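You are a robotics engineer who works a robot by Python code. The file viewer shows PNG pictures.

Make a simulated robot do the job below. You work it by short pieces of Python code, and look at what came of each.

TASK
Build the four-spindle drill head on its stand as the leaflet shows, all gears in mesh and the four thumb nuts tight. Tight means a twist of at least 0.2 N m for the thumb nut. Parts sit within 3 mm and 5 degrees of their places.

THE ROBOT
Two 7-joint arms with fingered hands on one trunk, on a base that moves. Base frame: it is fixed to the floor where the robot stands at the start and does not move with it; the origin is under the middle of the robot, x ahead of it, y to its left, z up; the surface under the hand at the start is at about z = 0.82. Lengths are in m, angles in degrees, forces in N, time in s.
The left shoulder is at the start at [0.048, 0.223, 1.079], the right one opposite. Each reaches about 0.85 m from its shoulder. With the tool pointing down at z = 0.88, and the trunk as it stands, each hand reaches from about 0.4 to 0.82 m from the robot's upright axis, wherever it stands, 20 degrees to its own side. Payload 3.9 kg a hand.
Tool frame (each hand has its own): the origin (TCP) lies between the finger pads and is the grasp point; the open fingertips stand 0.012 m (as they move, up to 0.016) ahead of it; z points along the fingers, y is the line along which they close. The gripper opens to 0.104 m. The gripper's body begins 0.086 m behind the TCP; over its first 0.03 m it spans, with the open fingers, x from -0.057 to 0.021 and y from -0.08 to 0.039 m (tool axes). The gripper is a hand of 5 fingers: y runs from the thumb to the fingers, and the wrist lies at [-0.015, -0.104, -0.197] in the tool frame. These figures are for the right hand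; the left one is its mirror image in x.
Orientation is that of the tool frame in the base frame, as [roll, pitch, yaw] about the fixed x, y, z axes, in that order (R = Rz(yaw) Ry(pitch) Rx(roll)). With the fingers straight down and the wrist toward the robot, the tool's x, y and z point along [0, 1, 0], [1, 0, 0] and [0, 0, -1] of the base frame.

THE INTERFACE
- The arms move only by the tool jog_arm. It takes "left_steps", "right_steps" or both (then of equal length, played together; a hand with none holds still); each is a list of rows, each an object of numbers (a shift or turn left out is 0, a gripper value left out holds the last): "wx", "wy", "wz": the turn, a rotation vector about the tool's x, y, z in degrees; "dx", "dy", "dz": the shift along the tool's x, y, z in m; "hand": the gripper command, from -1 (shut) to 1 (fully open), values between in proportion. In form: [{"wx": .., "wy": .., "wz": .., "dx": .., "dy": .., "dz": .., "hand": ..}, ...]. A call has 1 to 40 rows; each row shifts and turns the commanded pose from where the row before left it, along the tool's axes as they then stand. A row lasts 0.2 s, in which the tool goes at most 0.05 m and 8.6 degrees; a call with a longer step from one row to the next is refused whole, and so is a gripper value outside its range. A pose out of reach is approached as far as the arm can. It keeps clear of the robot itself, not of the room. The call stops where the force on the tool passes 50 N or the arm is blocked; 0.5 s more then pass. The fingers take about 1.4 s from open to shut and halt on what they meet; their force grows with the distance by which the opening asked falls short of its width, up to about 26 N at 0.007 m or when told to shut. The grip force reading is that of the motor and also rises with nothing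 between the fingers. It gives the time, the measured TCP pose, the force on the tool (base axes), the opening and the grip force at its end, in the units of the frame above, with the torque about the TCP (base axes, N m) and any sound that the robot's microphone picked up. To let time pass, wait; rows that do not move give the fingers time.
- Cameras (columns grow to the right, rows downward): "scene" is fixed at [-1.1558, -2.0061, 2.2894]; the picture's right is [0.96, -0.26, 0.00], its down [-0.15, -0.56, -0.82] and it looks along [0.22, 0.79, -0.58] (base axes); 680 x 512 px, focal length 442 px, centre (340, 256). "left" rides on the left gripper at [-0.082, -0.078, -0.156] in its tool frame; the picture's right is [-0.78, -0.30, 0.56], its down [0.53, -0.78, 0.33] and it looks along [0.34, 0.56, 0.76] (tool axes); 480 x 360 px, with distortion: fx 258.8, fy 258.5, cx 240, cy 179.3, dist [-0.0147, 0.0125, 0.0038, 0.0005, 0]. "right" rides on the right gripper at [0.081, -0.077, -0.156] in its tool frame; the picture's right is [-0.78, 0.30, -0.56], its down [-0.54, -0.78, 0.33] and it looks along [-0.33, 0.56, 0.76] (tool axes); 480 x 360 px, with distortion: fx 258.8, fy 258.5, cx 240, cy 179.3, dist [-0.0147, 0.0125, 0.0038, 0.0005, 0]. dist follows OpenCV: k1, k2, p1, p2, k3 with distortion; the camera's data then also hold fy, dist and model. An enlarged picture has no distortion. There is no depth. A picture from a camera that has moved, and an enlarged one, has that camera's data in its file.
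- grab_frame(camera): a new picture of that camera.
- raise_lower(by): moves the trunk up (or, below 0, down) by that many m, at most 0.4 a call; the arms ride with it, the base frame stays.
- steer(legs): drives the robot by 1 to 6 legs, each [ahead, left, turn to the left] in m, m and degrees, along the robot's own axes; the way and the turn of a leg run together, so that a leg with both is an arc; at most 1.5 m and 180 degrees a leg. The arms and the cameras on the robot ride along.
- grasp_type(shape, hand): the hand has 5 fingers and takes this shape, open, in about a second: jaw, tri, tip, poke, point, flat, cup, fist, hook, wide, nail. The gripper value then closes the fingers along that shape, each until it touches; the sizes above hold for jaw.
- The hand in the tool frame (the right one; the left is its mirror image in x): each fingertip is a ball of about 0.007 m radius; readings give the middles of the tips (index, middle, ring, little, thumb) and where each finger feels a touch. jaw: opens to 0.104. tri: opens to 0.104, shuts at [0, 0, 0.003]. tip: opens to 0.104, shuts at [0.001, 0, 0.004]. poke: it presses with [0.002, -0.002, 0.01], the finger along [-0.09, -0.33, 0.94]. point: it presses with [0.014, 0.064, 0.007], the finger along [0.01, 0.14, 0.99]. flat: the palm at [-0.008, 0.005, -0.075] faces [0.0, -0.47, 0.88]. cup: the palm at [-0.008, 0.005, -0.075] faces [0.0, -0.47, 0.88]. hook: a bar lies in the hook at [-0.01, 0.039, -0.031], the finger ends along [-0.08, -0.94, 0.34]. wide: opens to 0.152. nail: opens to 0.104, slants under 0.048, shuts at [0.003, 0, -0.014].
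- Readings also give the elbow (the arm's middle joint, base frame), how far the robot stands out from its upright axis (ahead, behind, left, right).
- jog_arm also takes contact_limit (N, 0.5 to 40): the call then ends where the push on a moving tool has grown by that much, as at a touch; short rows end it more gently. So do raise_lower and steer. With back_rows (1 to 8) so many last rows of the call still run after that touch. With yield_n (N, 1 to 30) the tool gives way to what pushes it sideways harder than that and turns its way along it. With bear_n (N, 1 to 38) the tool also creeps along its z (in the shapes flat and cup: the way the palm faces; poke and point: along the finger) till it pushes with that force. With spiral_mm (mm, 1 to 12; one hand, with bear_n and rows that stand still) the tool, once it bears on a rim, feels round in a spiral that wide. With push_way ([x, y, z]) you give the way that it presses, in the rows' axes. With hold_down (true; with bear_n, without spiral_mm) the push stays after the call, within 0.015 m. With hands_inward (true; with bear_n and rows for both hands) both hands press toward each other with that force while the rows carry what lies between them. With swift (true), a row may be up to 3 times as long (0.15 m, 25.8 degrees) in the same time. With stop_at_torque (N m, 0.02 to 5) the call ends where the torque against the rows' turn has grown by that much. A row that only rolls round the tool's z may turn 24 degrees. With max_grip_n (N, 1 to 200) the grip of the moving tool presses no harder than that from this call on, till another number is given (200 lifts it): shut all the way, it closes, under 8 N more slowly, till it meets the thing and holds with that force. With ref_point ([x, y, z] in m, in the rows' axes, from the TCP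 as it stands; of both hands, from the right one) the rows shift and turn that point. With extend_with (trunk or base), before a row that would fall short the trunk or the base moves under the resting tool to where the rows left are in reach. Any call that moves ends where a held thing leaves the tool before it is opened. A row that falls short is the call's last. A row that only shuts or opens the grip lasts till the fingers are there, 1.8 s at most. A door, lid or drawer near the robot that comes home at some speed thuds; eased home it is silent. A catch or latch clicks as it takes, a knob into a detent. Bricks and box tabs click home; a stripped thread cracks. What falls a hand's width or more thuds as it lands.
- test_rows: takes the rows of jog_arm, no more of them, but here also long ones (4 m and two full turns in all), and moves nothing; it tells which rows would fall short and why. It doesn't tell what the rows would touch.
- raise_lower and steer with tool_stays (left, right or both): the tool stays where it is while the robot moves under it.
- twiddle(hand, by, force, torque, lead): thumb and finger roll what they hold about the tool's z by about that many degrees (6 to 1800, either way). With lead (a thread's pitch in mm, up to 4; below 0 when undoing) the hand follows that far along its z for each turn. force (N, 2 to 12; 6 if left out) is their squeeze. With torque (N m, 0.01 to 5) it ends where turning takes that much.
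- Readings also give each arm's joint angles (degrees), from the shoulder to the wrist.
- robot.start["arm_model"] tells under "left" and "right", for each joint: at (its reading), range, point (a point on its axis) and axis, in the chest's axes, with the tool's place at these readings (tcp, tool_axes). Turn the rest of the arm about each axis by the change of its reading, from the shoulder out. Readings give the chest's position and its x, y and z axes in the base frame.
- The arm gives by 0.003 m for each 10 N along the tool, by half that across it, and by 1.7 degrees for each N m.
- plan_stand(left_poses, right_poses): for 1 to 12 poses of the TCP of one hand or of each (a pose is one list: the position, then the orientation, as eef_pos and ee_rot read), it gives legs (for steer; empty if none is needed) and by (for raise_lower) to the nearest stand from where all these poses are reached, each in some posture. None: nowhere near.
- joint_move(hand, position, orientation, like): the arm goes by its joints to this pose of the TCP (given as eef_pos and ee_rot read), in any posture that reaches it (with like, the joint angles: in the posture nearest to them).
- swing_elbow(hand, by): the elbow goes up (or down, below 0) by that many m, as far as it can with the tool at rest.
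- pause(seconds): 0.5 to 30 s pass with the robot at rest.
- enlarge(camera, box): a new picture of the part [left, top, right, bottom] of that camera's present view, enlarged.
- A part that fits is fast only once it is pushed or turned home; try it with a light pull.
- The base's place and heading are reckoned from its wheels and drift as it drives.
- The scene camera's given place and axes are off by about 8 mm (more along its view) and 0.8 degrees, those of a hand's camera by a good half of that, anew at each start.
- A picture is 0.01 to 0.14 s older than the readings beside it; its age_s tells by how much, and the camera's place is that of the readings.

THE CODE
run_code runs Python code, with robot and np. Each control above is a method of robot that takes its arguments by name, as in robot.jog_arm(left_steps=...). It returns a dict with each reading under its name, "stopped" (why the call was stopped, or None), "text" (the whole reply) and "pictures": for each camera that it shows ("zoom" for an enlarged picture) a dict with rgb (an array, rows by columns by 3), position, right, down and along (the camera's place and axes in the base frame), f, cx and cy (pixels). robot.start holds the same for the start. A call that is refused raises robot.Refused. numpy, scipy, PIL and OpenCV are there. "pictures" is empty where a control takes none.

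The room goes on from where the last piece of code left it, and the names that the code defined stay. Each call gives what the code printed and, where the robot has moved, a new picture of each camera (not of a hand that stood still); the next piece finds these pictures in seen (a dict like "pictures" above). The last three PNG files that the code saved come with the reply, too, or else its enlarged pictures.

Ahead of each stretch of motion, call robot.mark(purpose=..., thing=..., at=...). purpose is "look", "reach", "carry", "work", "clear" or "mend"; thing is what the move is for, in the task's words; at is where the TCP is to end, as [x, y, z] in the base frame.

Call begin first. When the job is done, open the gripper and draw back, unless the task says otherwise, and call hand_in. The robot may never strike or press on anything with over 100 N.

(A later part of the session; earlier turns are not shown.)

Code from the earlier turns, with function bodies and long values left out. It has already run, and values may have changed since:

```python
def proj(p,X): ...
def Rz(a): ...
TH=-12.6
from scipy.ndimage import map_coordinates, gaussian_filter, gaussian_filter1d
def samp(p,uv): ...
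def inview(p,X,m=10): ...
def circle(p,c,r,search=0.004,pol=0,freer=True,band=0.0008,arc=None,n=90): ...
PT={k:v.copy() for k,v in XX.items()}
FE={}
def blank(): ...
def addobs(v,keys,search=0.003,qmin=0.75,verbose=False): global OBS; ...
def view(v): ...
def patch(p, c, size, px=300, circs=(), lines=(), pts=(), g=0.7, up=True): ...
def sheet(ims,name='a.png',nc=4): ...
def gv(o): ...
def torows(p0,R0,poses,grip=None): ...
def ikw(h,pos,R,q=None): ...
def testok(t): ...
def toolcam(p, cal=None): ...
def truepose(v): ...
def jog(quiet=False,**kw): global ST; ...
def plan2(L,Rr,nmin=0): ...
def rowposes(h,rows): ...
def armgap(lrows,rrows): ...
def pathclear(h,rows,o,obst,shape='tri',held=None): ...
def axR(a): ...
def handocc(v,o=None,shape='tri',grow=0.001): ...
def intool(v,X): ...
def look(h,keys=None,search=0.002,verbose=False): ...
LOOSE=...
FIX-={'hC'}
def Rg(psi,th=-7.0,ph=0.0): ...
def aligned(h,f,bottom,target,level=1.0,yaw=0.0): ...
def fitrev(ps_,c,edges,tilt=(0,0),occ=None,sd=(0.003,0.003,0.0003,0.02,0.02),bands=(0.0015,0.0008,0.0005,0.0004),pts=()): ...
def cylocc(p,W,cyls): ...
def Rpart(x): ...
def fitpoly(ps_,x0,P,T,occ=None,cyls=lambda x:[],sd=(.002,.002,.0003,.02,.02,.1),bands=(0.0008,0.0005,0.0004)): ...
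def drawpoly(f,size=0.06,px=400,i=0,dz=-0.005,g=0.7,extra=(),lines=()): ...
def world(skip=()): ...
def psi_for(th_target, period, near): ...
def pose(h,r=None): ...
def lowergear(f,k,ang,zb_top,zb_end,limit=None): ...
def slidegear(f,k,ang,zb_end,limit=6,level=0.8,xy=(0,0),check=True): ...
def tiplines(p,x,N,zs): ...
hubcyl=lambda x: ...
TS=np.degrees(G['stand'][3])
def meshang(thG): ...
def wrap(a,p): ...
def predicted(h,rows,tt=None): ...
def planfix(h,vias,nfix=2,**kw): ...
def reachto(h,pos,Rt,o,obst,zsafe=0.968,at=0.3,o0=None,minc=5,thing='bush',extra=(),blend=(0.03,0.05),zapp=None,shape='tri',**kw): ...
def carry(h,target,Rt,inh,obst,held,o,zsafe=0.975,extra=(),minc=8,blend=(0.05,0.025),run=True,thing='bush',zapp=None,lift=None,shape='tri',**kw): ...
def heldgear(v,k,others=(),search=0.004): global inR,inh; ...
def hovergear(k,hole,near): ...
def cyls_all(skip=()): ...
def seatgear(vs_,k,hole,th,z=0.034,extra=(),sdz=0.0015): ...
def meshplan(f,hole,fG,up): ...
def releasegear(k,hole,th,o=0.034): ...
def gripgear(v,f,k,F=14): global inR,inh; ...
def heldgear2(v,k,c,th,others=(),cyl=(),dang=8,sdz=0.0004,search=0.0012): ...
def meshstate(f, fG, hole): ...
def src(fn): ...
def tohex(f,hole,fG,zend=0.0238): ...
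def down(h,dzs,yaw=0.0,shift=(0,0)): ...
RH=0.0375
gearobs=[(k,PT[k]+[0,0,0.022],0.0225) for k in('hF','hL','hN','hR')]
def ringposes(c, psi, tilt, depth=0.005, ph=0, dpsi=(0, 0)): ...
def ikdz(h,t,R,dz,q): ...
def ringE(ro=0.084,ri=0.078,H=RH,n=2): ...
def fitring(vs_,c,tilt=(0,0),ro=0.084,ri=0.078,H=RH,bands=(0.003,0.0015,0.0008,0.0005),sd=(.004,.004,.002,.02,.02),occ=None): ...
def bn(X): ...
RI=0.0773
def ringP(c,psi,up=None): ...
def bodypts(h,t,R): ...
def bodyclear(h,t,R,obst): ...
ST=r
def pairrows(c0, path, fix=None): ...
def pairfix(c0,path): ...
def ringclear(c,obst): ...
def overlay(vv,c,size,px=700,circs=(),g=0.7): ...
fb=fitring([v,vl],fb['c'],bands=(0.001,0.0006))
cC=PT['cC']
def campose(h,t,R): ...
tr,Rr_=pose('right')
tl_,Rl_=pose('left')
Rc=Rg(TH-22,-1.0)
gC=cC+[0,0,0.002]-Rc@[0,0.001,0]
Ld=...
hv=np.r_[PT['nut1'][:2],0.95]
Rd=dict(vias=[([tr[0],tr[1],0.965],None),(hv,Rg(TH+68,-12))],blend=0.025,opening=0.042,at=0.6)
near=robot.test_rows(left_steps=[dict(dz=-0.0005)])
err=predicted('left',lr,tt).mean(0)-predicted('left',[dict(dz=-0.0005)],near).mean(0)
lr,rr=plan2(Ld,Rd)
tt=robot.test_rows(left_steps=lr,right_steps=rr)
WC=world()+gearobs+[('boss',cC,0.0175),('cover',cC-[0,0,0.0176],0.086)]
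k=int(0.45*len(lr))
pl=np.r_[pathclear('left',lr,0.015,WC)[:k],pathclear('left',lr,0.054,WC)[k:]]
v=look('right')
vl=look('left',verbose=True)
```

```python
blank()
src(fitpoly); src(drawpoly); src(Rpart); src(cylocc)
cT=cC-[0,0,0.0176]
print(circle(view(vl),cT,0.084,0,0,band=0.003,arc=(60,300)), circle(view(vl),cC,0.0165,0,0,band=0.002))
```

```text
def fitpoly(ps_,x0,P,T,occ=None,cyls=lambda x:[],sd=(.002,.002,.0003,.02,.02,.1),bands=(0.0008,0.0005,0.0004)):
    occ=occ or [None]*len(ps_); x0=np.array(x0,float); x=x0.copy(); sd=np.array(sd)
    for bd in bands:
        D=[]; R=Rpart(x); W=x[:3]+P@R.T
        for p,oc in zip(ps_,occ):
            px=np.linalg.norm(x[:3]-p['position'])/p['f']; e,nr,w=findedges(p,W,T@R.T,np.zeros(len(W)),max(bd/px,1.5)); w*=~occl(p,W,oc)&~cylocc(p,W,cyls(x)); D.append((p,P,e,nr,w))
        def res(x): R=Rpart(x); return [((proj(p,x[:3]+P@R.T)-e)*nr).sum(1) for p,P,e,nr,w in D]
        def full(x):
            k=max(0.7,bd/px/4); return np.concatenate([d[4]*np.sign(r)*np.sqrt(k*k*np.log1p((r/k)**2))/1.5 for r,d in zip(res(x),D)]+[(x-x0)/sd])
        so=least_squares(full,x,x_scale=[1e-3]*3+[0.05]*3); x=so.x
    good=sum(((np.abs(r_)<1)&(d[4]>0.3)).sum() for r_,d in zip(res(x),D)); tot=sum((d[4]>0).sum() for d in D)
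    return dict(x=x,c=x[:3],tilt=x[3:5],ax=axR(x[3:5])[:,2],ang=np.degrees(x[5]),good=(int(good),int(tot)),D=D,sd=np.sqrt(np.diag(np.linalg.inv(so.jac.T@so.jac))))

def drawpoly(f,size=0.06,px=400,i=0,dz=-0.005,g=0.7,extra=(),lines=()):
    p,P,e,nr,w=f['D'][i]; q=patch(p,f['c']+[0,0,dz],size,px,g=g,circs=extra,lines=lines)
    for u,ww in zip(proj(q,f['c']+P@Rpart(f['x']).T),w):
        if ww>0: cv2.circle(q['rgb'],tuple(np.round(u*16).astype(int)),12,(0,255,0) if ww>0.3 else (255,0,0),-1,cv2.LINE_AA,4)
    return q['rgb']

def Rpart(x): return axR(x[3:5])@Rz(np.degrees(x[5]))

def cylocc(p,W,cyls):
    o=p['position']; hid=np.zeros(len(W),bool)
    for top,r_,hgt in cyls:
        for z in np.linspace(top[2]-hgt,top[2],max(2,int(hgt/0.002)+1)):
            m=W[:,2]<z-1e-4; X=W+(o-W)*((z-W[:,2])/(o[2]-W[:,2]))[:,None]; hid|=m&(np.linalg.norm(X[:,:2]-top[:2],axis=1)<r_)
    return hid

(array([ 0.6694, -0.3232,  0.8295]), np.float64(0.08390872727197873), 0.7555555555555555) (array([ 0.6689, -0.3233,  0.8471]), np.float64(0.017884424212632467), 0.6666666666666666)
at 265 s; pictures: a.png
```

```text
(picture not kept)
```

```python
blank()
def covermodel():
    P=[];T=[]
    def circ(c,r_,n):
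        a=np.linspace(0,2*np.pi,n,endpoint=False); P.append(np.c_[c[0]+r_*np.cos(a),c[1]+r_*np.sin(a),np.full(n,c[2])]); T.append(np.c_[-np.sin(a),np.cos(a),0*a])
    for k in range(4):
        circ(Rz(45+90*k)@[0.0622,0,0],0.00455,24); circ(Rz(90*k)@[0.05,0,0],0.00535,24)
    circ([0,0,0.0176],0.00535,24); circ([0,0,0],0.0838,96)
    return np.vstack(P),np.vstack(T)
CP,CT=covermodel()
def fitcover(vs_,c,ang,tilt=(0,0),sd=(.003,.003,.002,.03,.03,.05),bands=(0.002,0.001,0.0006,0.0004),occ=None):
    ps_=[view(x) for x in vs_]
    return fitpoly(ps_,[*c,*tilt,np.radians(ang)],CP,CT,occ=occ or [handocc(x,grow=0.002) for x in vs_],cyls=lambda x:[(x[:3]+[0,0,0.0176],0.0176,0.0176)],sd=sd,bands=bands)
fc=fitcover([vl],cT,-6.66); print(fc['c'],np.degrees(fc['tilt']),fc['ang'],fc['good'],fc['sd'])
for k in list(FIX):
    if k[0]=='c': FIX.discard(k)
d=intool(vl,fc['c']+0.0176*fc['ax']); e=d-[0,0.0008,-0.003]; print(e)
rows=[dict(dx=float(e[0]),dy=float(e[1]),dz=float(e[2]*0.6),hand=gv(0.043)),dict(dz=float(e[2]*0.4)),dict(hand=-1)]
r=jog(left_steps=rows,max_grip_n=24); print(r['left_fingertips'])
vl=look('left'); fc=fitcover([vl],fc['c'],fc['ang']); print(fc['c'],np.degrees(fc['tilt']),fc['ang'],fc['good'],intool(vl,fc['c']+0.0176*fc['ax']))
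sheet([drawpoly(fc,0.2,900)],'a.png',1)
```

```text
[ 0.6692 -0.3232  0.8297] [ 0.0046 -0.0034] -6.667765478410338 (183, 197) [0.0001 0.     0.0001 0.0019 0.0021 0.0009]
[-0.001  -0.0007  0.0031]
t=267.1 stopped=None
 l pos=[0.6687, -0.3245, 0.846] rot=[178.9, 0.1, 55.4] F=[-1.7, -0.1, -0.8] M=[0.01, -0.03, -0.01] open=0.0260 grip=24.0 q=[86, 2, -109, 30, 96, -37, 13]
  left_touch: [[-0.008, 0.0165, 0.0036], [0.0069, 0.017, 0.0039], None, None, [-0.0007, -0.0171, 0.003]]
  left joints allow a turn about the tool's z of: [0.0, -40.0]
[[-0.0089, 0.0202, 0.0043], [0.0087, 0.0211, 0.0026], [0.024, -0.0066, -0.0632], [0.036, -0.0078, -0.0682], [-0.0014, -0.0208, 0.0031]]
L124 0 points rms 0.00 edges - dv [0. 0. 0. 0. 0. 0.]
[ 0.6683 -0.3239  0.8298] [-0.0005  0.0546] -6.710226494262968 (180, 197) [ 0.0007  0.0009 -0.0024]
at 267 s; pictures: scene, left, a.png
```

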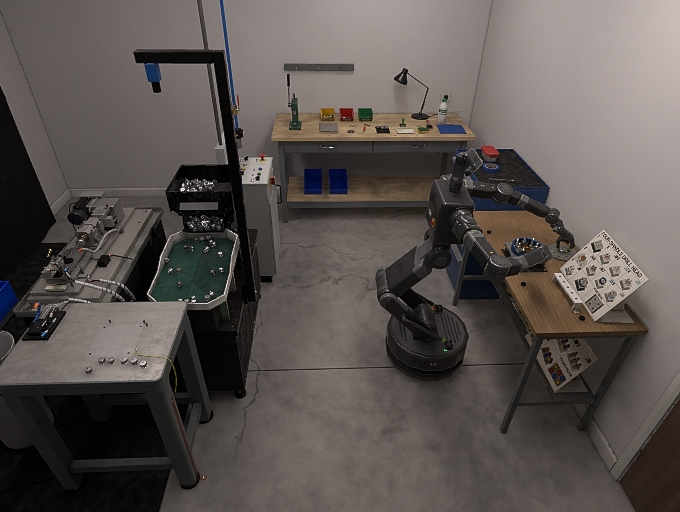

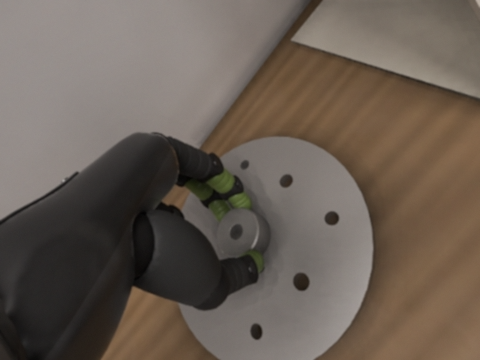

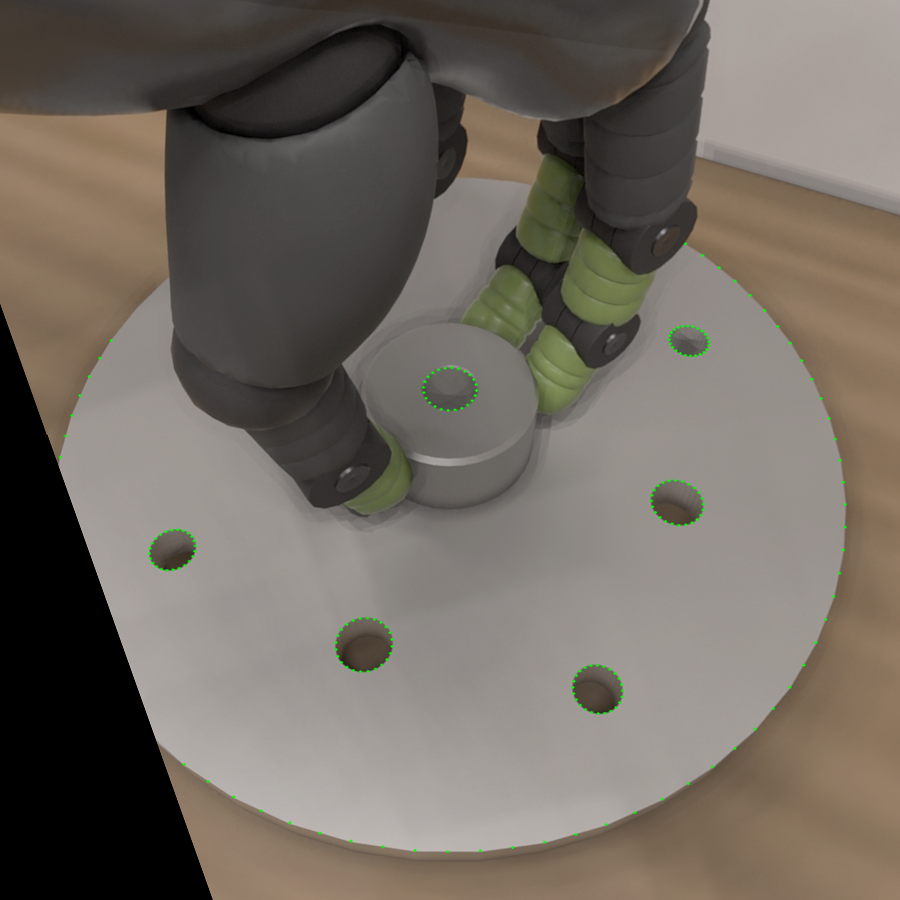

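```python
blank()
inC=intool(vl,fc['c']); inRC=truepose(vl)[1].T@Rpart(fc['x'])
robot.mark(purpose='carry',thing='cover',at=list(map(float,PT['hC']+[0,0,0.063])))
r=jog(left_steps=down('left',[-0.004,-0.011,-0.018]))
def heldcover(vs_,**kw):
    vl=vs_[0]; t,R=truepose(vl); Rc_=R@inRC; ax=Rc_[:,2]
    f=fitcover(vs_,t+R@inC,np.degrees(np.arctan2(Rc_[1,0],Rc_[0,0])),tilt=(-ax[1],ax[0]) if axR((0.01,0))[1,2]<0 else (ax[0],ax[1]),**kw)
    print('cover',f['c'],'tilt',np.round(np.degrees(f['tilt']),2),'angle %.2f'%f['ang'],f['good'],'in hand',intool(vl,f['c']),'was',inC); return f
vl=look('left'); fc=heldcover([vl])
sheet([drawpoly(fc,0.2,700)],'a.png',1)
```

```text
t=269.0 stopped=None
 l pos=[0.667, -0.3235, 0.8629] rot=[179.1, -0.1, 55.5] F=[-0.6, 0.7, -5.8] M=[-0.01, 0.0, -0.01] open=0.0254 grip=23.9 q=[88, 3, -109, 33, 94, -38, 15]
  left_touch: [[-0.0079, 0.016, 0.0041], [0.0083, 0.0173, 0.0036], None, None, [0.0016, -0.0166, 0.0029]]
  left joints allow a turn about the tool's z of: [10.0, -40.0]
L125 0 points rms 0.00 edges - dv [0. 0. 0. 0. 0. 0.]
cover [ 0.6702 -0.3223  0.8466] tilt [0.16 0.67] angle -8.10 (174, 195) in hand [0.0012 0.0007 0.0156] was [0.0007 0.0006 0.0152]
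at 269 s; pictures: scene, left, a.png
```

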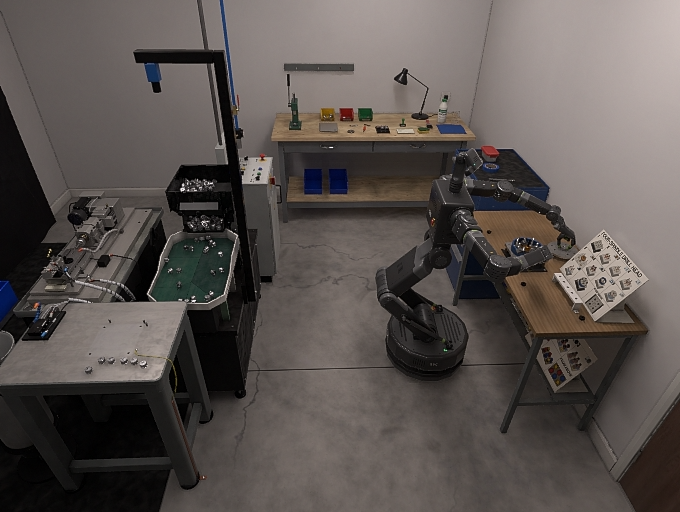

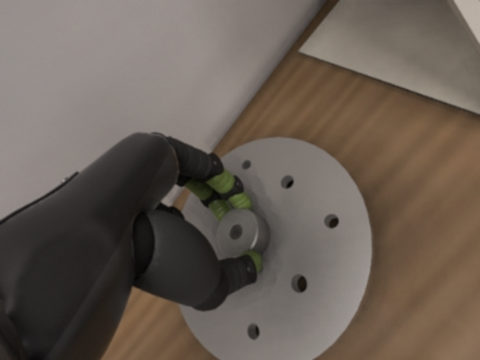

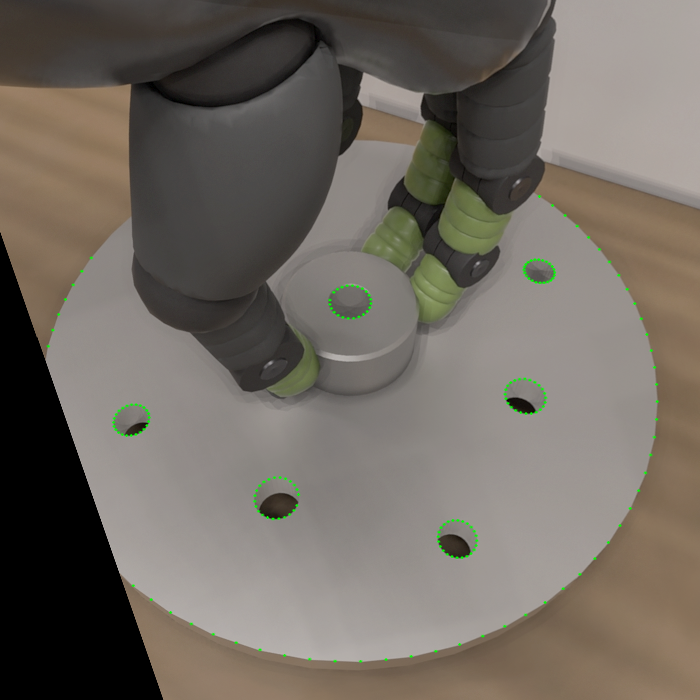

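```python
blank()
inC=intool(vl,fc['c']); inRC=truepose(vl)[1].T@Rpart(fc['x'])
CTH=0.010
def coverpose(fc,z,ang=None,xy=None,level=1.0):
    ang=TS if ang is None else ang; xy=PT['hC'][:2] if xy is None else xy
    return aligned('left',fc,-CTH,np.r_[xy,PT['hC'][2]+z],level=level,yaw=ang-fc['ang'])
t1,R1=coverpose(fc,0.0885); t0,R0=pose('left'); zs=t1[2]+0.008
vias=[([t0[0],t0[1],zs],None),([t1[0],t1[1],zs],R1),(t1,None)]
lr=planfix('left',vias,blend=[0.09,0.015],vmax=0.028); tt=robot.test_rows(left_steps=lr)
W_=world()+gearobs; pc=pathclear('left',lr,0.026,W_,held=(0.085,0.0256)); print(len(lr),testok(tt),pc,armgap(lr,None))
assert testok(tt) and pc.min()>=8
r=jog(left_steps=lr)
vl=look('left',verbose=True); v=look('right'); fc=heldcover([vl]); print('bottom - plate',fc['c']-CTH*fc['ax']-PT['hC'])
sheet([drawpoly(fc,0.28,900,dz=-0.02),patch(view(v),PT['hC']+[0,0,0.06],0.24,900,g=0.7)['rgb']],'a.png',2)
```

```text
drift [-0.3  1.  -0.2]
17 True [75 75 75 75 79 83 73 63 48 37 31 18 18 18 18 15 10] [265 266 270 276 281 281 272 258 243 228 216 205 197 192 183 176 176]
t=272.9 stopped=None
 l pos=[0.4059, -0.3327, 1.0] rot=[178.6, -0.4, 50.7] F=[-0.1, 0.7, -6.0] M=[-0.04, 0.01, 0.02] open=0.0248 grip=24.0 q=[123, 16, -118, 109, 71, -50, 80]
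  left_touch: [[-0.0077, 0.0161, 0.004], [0.0081, 0.0164, 0.0043], None, None, [0.0006, -0.0157, 0.003]]
  left joints allow a turn about the tool's z of: [200.0, -140.0]
L126 
L126 0 points rms 0.00 edges 130/194 dv [ 0.2 -0.6  0.  -0.6 -0.2 -0.4]
R127 3 points rms 0.56 edges 533/599 dv [-0.7  1.2  0.9 -1.8 -1.1 -1.7]
cover [ 0.4083 -0.3315  0.9841] tilt [-0.7  0.1] angle -13.17 (184, 196) in hand [0.0011 0.0007 0.0161] was [0.0012 0.0007 0.0156]
bottom - plate [ 0.     -0.0009  0.0906]
at 273 s; pictures: scene, left, a.png
```

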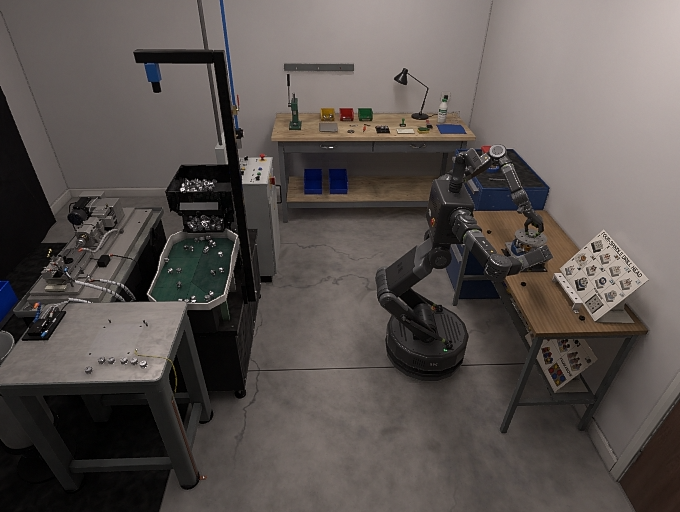

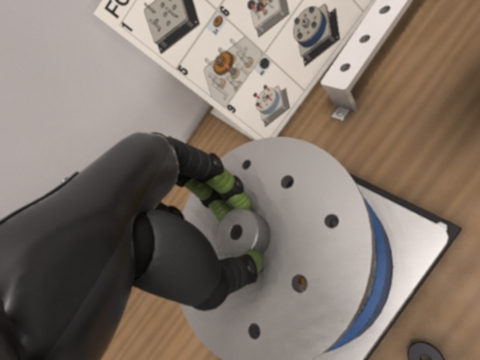

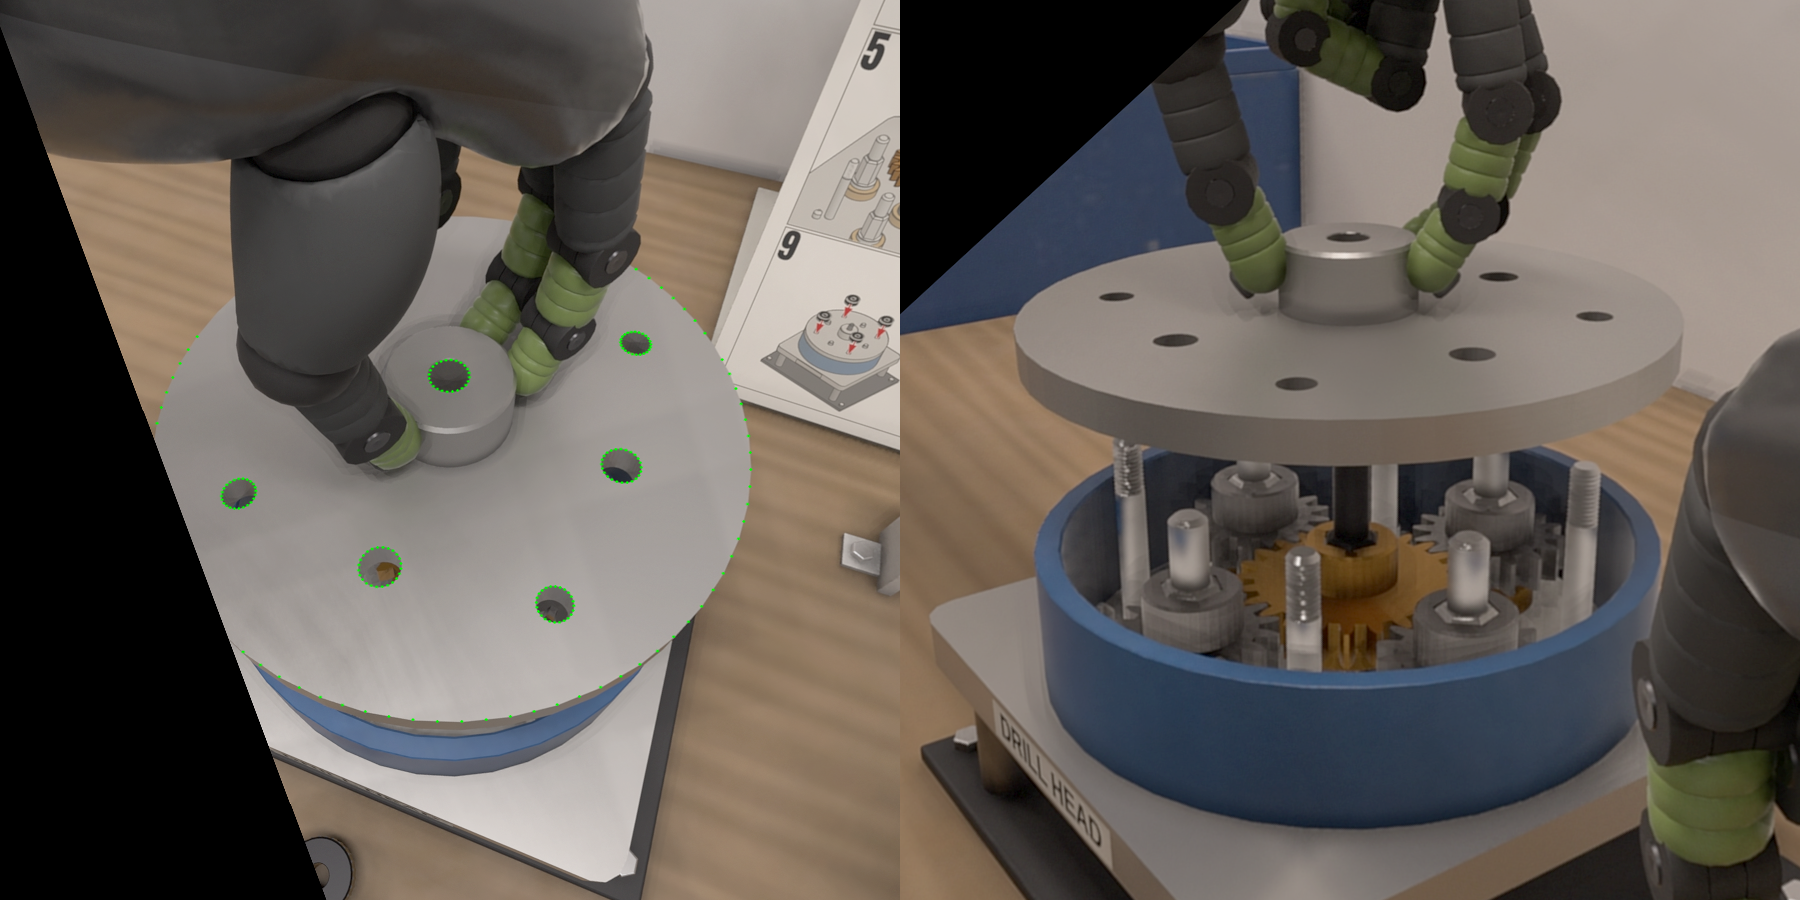

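```python
blank()
f2=fitcover([v],fc['c'],fc['ang'],fc['tilt'],bands=(0.0015,0.0008,0.0005)); print('right only',f2['c']-CTH*f2['ax']-PT['hC'],np.degrees(f2['tilt']),f2['ang'],f2['good'],f2['sd'])
f3=fitcover([vl,v],fc['c'],fc['ang'],fc['tilt'],bands=(0.0015,0.0008,0.0005)); print('both',f3['c']-CTH*f3['ax']-PT['hC'],np.degrees(f3['tilt']),f3['ang'],f3['good'])
vs_=['R122','R118','L119','R120','L121']
fsft=fitrev([view(x) for x in vs_],PT['hC']+[0,0,0.0785],[('side',0.005,-0.012,-0.003)],occ=[handocc(x) for x in vs_],sd=(.002,.002,.0002,.002,.002)); print('shaft top',fsft['c']-PT['hC'],fsft['good'])
for k in('hF','hL','hN','hR'):
    q=fitrev([view(x) for x in vs_],PT[k]+[0,0,0.054],[('side',0.005,-0.012,-0.003)],occ=[handocc(x) for x in vs_],sd=(.002,.002,.0002,.002,.002)); print(k,q['c']-PT[k],q['good'])
for k in('sFL','sNL','sNR','sFR'):
    q=fitrev([view(x) for x in vs_],PT[k],[('side',0.004,-0.012,-0.003)],occ=[handocc(x) for x in vs_],sd=(.002,.002,.0002,.002,.002)); print(k,q['c']-PT[k],q['good'])
sheet([drawpoly(f2,0.2,800,dz=-0.02),overlay(vl,PT['hC']+Rz(TS)@[-0.06,-0.05,0.02],0.16,800,[(PT['ring'],0.084),(PT['ring'],RI),(PT['hC'],0.084)])],'a.png',2)
```

```text
right only [-0.0007 -0.0003  0.0899] [-0.706   0.0487] -13.151834285098113 (255, 267) [0.0003 0.0003 0.0001 0.0009 0.001  0.0023]
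both [ 0.0002 -0.0009  0.0903] [-0.6678 -0.138 ] -13.18946123679268 (275, 404)
shaft top [0.0009 0.0005 0.0785] (57, 74)
hF [-0.0003 -0.0001  0.054 ] (18, 18)
hL [0.0003 0.0001 0.054 ] (90, 90)
hN [0.0007 0.0003 0.054 ] (84, 90)
hR [0.0004 0.0001 0.054 ] (36, 38)
sFL [-0.0001 -0.0003  0.    ] (39, 56)
sNL [-0.0002 -0.0004  0.    ] (68, 79)
sNR [ 0.0009  0.0007 -0.    ] (72, 76)
sFR [0.0002 0.0001 0.    ] (10, 18)
at 273 s; pictures: a.png
```

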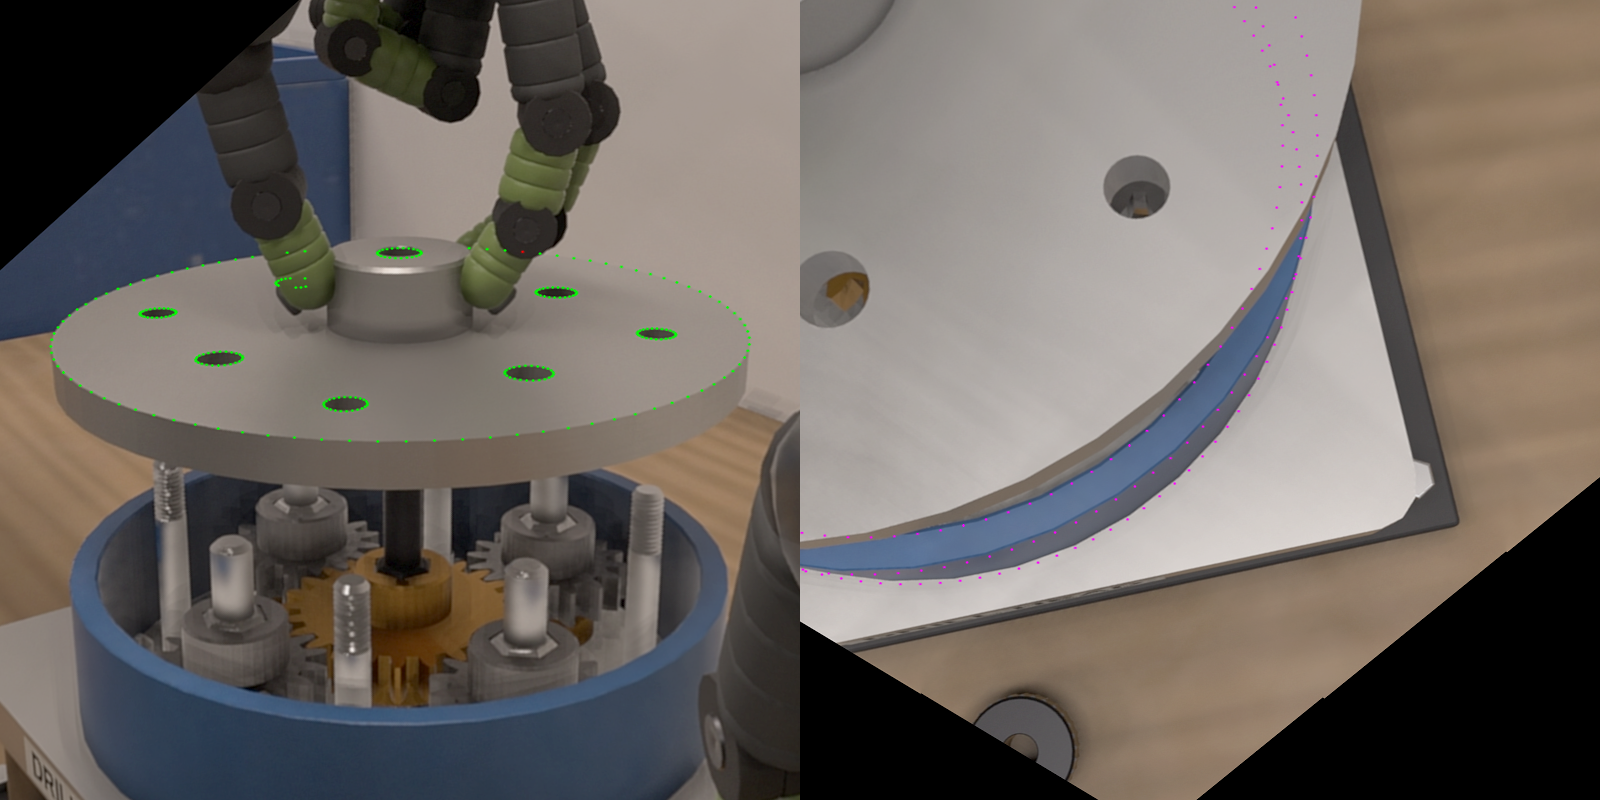

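```python
blank()
inC=intool(vl,fc['c']); inRC=truepose(vl)[1].T@Rpart(fc['x'])
fm=dict(f2); fm['c']=f2['c']*0.8+fc['c']*0.2
xy=PT['hC'][:2]+[0.0005,0.0003]
rows=torows(*pose('left'),[coverpose(fm,z_,xy=xy) for z_ in(0.086,0.081,0.077,0.073,0.068,0.0645)])
r=jog(left_steps=rows,contact_limit=5)
vl=look('left'); v=look('right'); fc=heldcover([vl]); print('left: bottom - plate',fc['c']-CTH*fc['ax']-PT['hC'])
f2=fitcover([v],fc['c'],fc['ang'],fc['tilt'],bands=(0.002,0.0015,0.0008,0.0005)); print('right only',f2['c']-CTH*f2['ax']-PT['hC'],np.degrees(f2['tilt']),f2['ang'],f2['good'])
sheet([drawpoly(fc,0.22,800,dz=-0.01),drawpoly(f2,0.2,800,dz=-0.015)],'a.png',2)
```

```text
t=274.6 stopped=None
 l pos=[0.4055, -0.3313, 0.974] rot=[178.8, -1.0, 51.1] F=[0.0, -0.6, -6.0] M=[0.0, 0.01, 0.0] open=0.0252 grip=24.1 q=[120, 15, -119, 109, 67, -50, 83]
  left_touch: [[-0.0069, 0.0156, 0.0041], [0.0077, 0.0166, 0.0034], None, None, [0.0017, -0.0171, 0.0025]]
  left joints allow a turn about the tool's z of: [30.0, -140.0]
L128 0 points rms 0.00 edges 157/227 dv [-0.7  0.7 -1.1  1.   0.5  0.2]
R129 3 points rms 0.60 edges 300/402 dv [-0.6  1.3  0.7 -1.8 -0.2 -1.7]
cover [ 0.4081 -0.3305  0.9571] tilt [-0.31  0.08] angle -12.04 (186, 197) in hand [0.0014 0.0006 0.0161] was [0.0011 0.0007 0.0161]
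left: bottom - plate [-0.0002  0.0001  0.0637]
right only [-0.0001  0.0002  0.0641] [-0.4044  0.0027] -12.09525742620729 (249, 269)
at 275 s; pictures: scene, left, a.png
```

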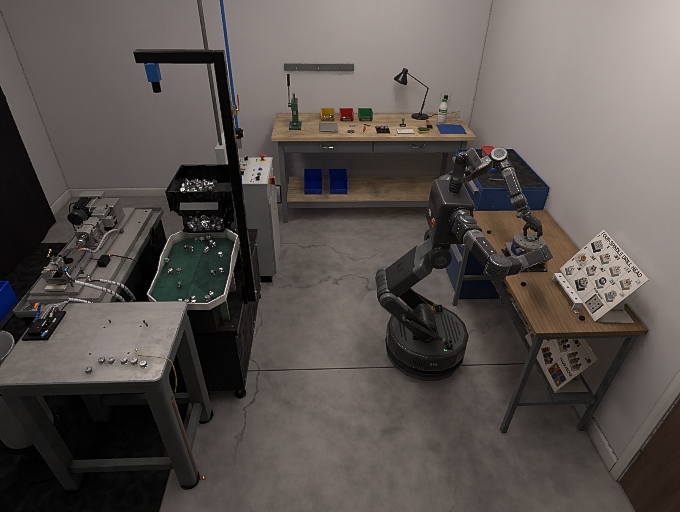

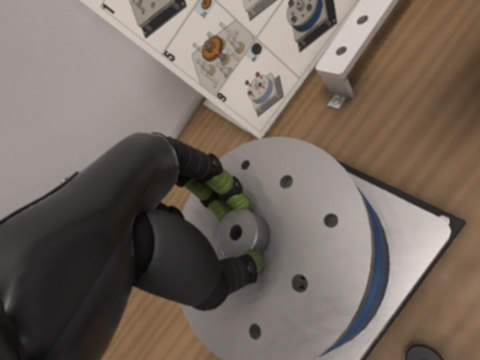

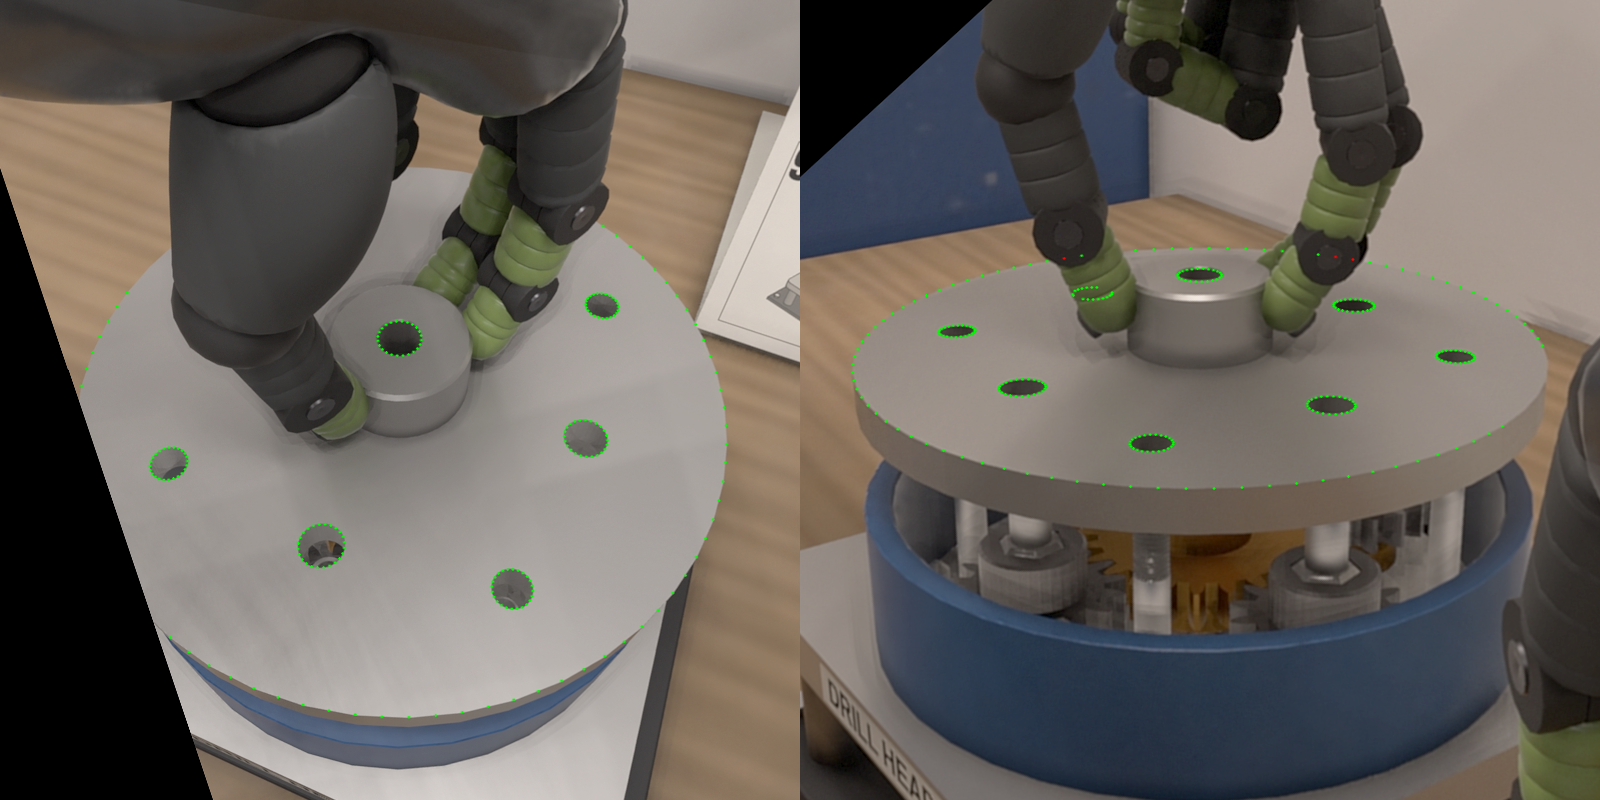

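```python
blank()
inC=intool(vl,fc['c']); inRC=truepose(vl)[1].T@Rpart(fc['x'])
fm=dict(f2); fm['c']=f2['c']*0.5+fc['c']*0.5; xy=PT['hC'][:2]+[0.0001,0.0001]
rows=torows(*pose('left'),[coverpose(fm,z_,xy=xy,ang=TS+0.05) for z_ in(0.063,0.061,0.058,0.055,0.052,0.048,0.044,0.040,0.0372)])
r=jog(left_steps=rows,contact_limit=6)
vl=look('left'); v=look('right'); fc=heldcover([vl]); print('left: bottom - plate',fc['c']-CTH*fc['ax']-PT['hC'])
f2=fitcover([v],fc['c'],fc['ang'],fc['tilt'],bands=(0.002,0.0015,0.0008,0.0005)); print('right only',f2['c']-CTH*f2['ax']-PT['hC'],np.degrees(f2['tilt']),f2['ang'],f2['good'])
sheet([drawpoly(fc,0.22,800,dz=-0.01),drawpoly(f2,0.2,800,dz=-0.015)],'a.png',2)
```

```text
t=277.1 stopped=None
 l pos=[0.4057, -0.3327, 0.9498] rot=[179.1, -1.5, 50.7] F=[-0.3, 1.0, -5.6] M=[-0.03, -0.01, -0.01] open=0.0253 grip=23.3 q=[118, 14, -121, 109, 63, -50, 85]
  left_touch: [[-0.0069, 0.0157, 0.0049], [0.0092, 0.0168, 0.0029], None, None, [0.001, -0.0162, 0.0025]]
  left joints allow a turn about the tool's z of: [30.0, -140.0]
L130 0 points rms 0.00 edges 401/455 dv [ 0.6 -0.7 -0.   0.4 -0.1  0.1]
R131 3 points rms 0.61 edges 489/594 dv [-0.9  1.4  0.9 -2.1 -0.7 -1.8]
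cover [ 0.4083 -0.3307  0.9317] tilt [-0.04 -0.07] angle -13.36 (148, 186) in hand [0.0018 0.0005 0.0162] was [0.0014 0.0006 0.0161]
left: bottom - plate [0.     0.     0.0382]
right only [ 0.     -0.0002  0.0382] [-0.0407 -0.1314] -13.410483057599153 (216, 264)
at 277 s; pictures: scene, left, a.png
```

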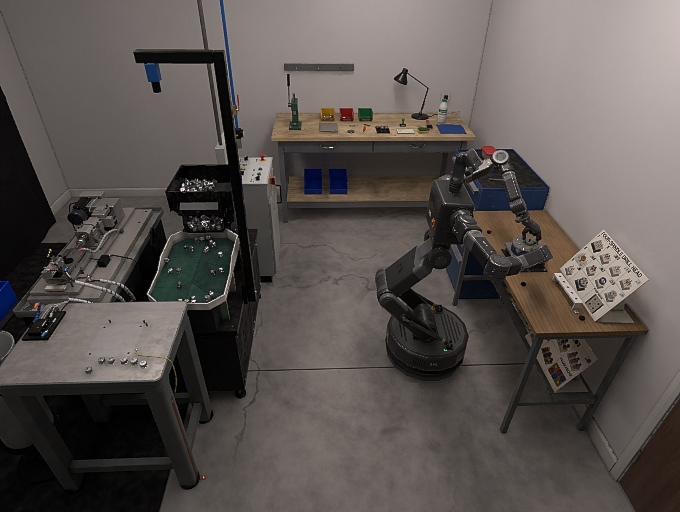

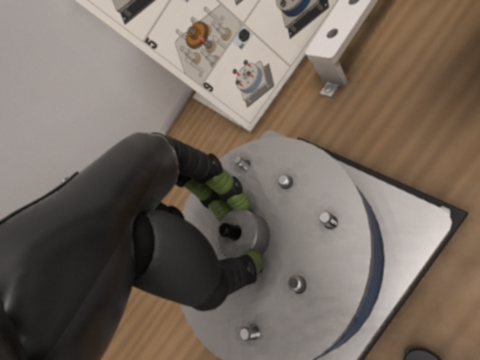

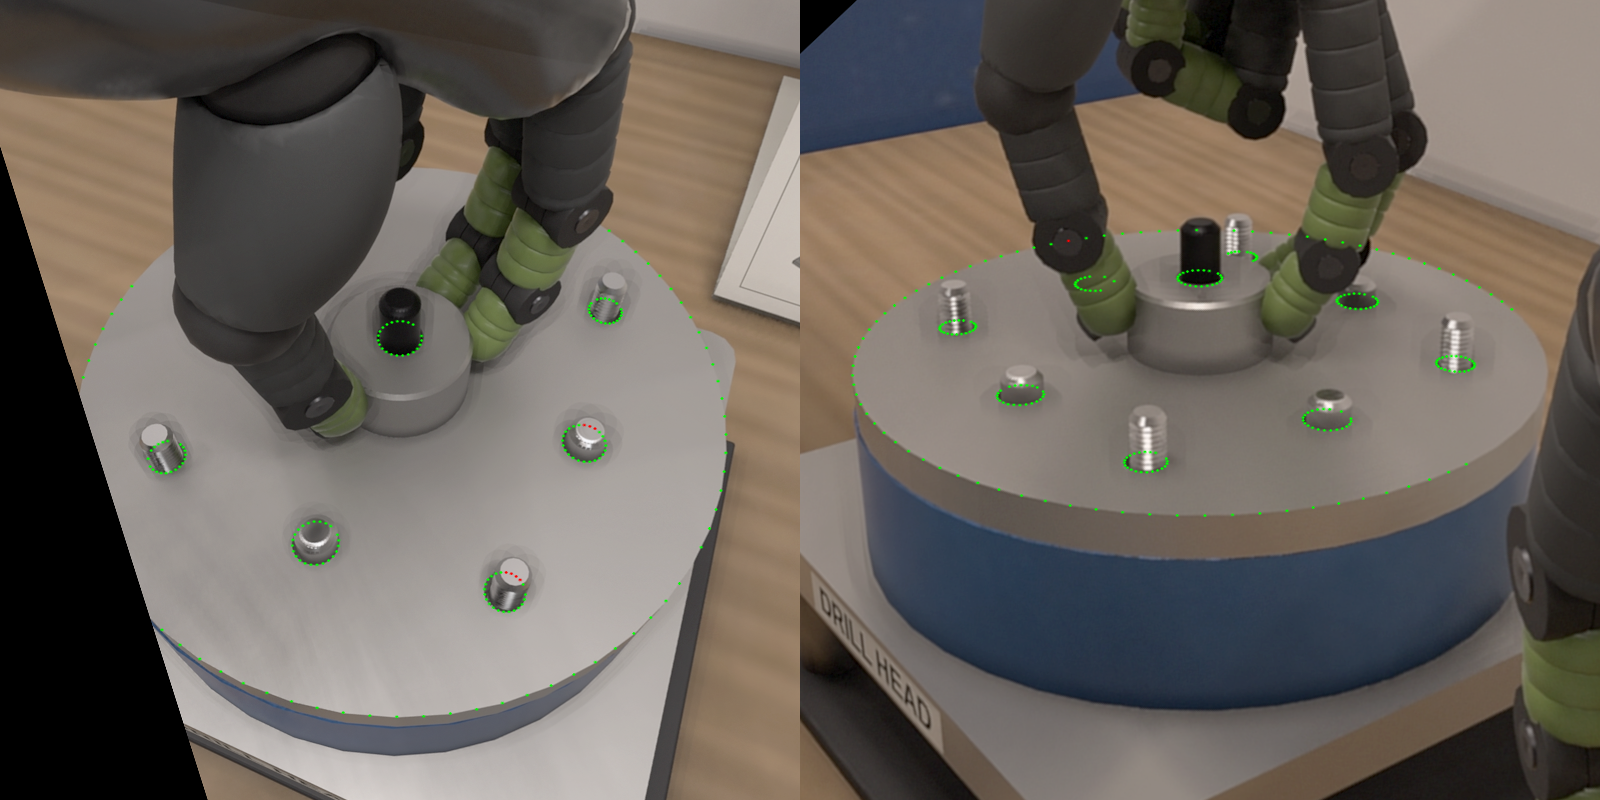

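```python
blank()
r=jog(left_steps=down('left',[0.0012,0.0024,0.003]),contact_limit=7)
robot.mark(purpose='clear',thing='cover',at=list(map(float,pose('left')[0])))
if r['left_force'][2]>-3: r=jog(left_steps=[dict(hand=gv(0.044))])
vl=look('left'); v=look('right')
fc=fitcover([vl],fc['c'],fc['ang']); print('left: bottom - plate',fc['c']-CTH*fc['ax']-PT['hC'],np.degrees(fc['tilt']),fc['ang'])
f2=fitcover([v],fc['c'],fc['ang'],fc['tilt'],bands=(0.0015,0.0008,0.0005)); print('right only',f2['c']-CTH*f2['ax']-PT['hC'],np.degrees(f2['tilt']),f2['ang'],f2['good'])
sheet([patch(view(v),PT['hC']+[0,0,0.04],0.2,900,g=0.7)['rgb']],'a.png',1)
```

```text
t=277.9 stopped=None
 l pos=[0.4057, -0.3328, 0.9493] rot=[178.9, -1.4, 50.6] F=[-1.1, -0.2, 0.5] M=[0.01, 0.01, 0.04] open=0.0253 grip=24.3 q=[118, 14, -121, 109, 63, -50, 85]
  left_touch: [[-0.0072, 0.0157, 0.0041], [0.0084, 0.0177, 0.0027], None, None, [0.0009, -0.0169, 0.0032]]
  left joints allow a turn about the tool's z of: [30.0, -140.0]
t=280.8 stopped=None
 l pos=[0.4055, -0.3326, 0.9496] rot=[179.2, -1.5, 50.7] F=[-0.6, 0.1, 0.4] M=[0.04, -0.01, 0.0] open=0.0447 grip=0.0 q=[118, 14, -121, 109, 63, -50, 85]
  left_mean force: [0.23, -0.01, -0.59]
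  right_mean force: [-0.08, 0.15, -0.09]
  left joints allow a turn about the tool's z of: [30.0, -140.0]
L132 0 points rms 0.00 edges 389/429 dv [ 0.6 -0.8 -0.1  0.4 -0.   0. ]
R133 3 points rms 0.56 edges 513/616 dv [-0.8  1.3  0.9 -1.9 -0.7 -1.7]
left: bottom - plate [0.     0.     0.0382] [-0.046  -0.0423] -13.382360435688076
right only [ 0.     -0.0002  0.0381] [-0.0504 -0.1211] -13.387916766393426 (212, 258)
at 281 s; pictures: scene, left, a.png
```

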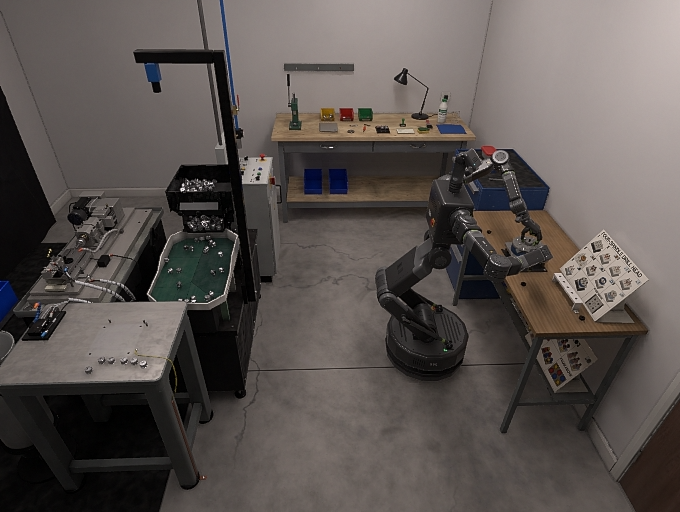

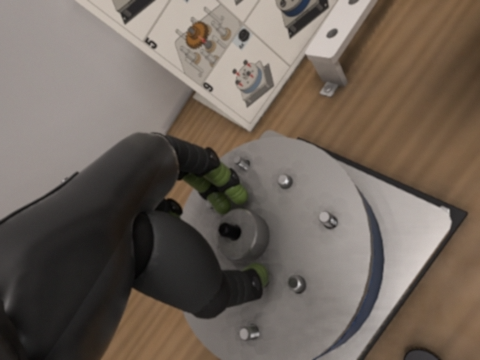

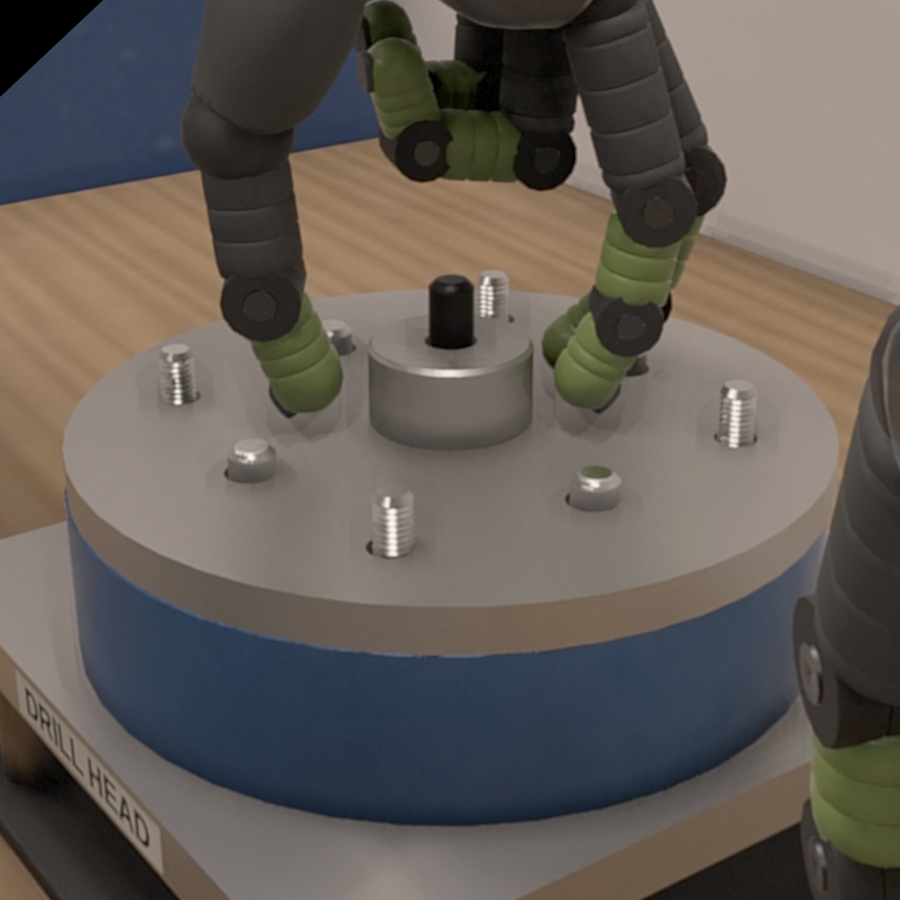

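```python
blank()
ZC=PT['hC'][2]+0.048
ims=[]
for vv,k in(('R95','sNL'),('L119','sNL'),('R103','sNR'),('R133','sNR')):
    p=view(vv); c=PT[k]; d=p['position']-c; d[2]=0; d/=np.linalg.norm(d); e=np.cross([0,0,1.],d)
    zs=np.arange(-0.0135,-0.001,0.00005); best=None
    for off in(-0.002,-0.001,0,0.001,0.002):
        I=samp(p,proj(p,c+d*np.sqrt(0.004**2-off**2)+e*off+np.outer(zs,[0,0,1.]))).sum(1); I=I-gaussian_filter1d(I,20)
        ps_=np.arange(0.8,2.6,0.01); A=[abs((I*np.hanning(len(I))*np.exp(2j*np.pi*zs*1000/q)).sum()) for q in ps_]
        if best is None or max(A)>best[0]: best=(max(A),ps_[int(np.argmax(A))])
    print(vv,k,best); ims.append(patch(p,c-[0,0,0.007],0.025,350,g=0.8)['rgb'])
for vv,k in(('R133','nut1'),('R120','nut0'),('L115','nut3'),('R114','nut3')):
    c=PT[k]; ims.append(patch(view(vv),c-[0,0,0.007],0.045,350,g=0.5,circs=[(c,0.0135),(np.r_[c[:2],0.8195],0.0135),(c,0.0042)])['rgb'])
print({k:PT[k] for k in PT if k[:3]=='nut'})
sheet(ims,'a.png',4)
```

```text
R95 sNL (np.float64(511.11734696844246), np.float64(2.3000000000000016))
L119 sNL (np.float64(5228.868790802257), np.float64(1.2400000000000004))
R103 sNR (np.float64(2084.049455387211), np.float64(1.2600000000000005))
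R133 sNR (np.float64(2132.82312059731), np.float64(1.2600000000000005))
{'nut0': array([ 0.289 , -0.295 ,  0.8343]), 'nut1': array([ 0.2721, -0.5289,  0.8346]), 'nut2': array([ 0.3932, -0.8267,  0.8346]), 'nut3': array([ 0.368 , -0.0254,  0.8342])}
at 281 s; pictures: a.png
```

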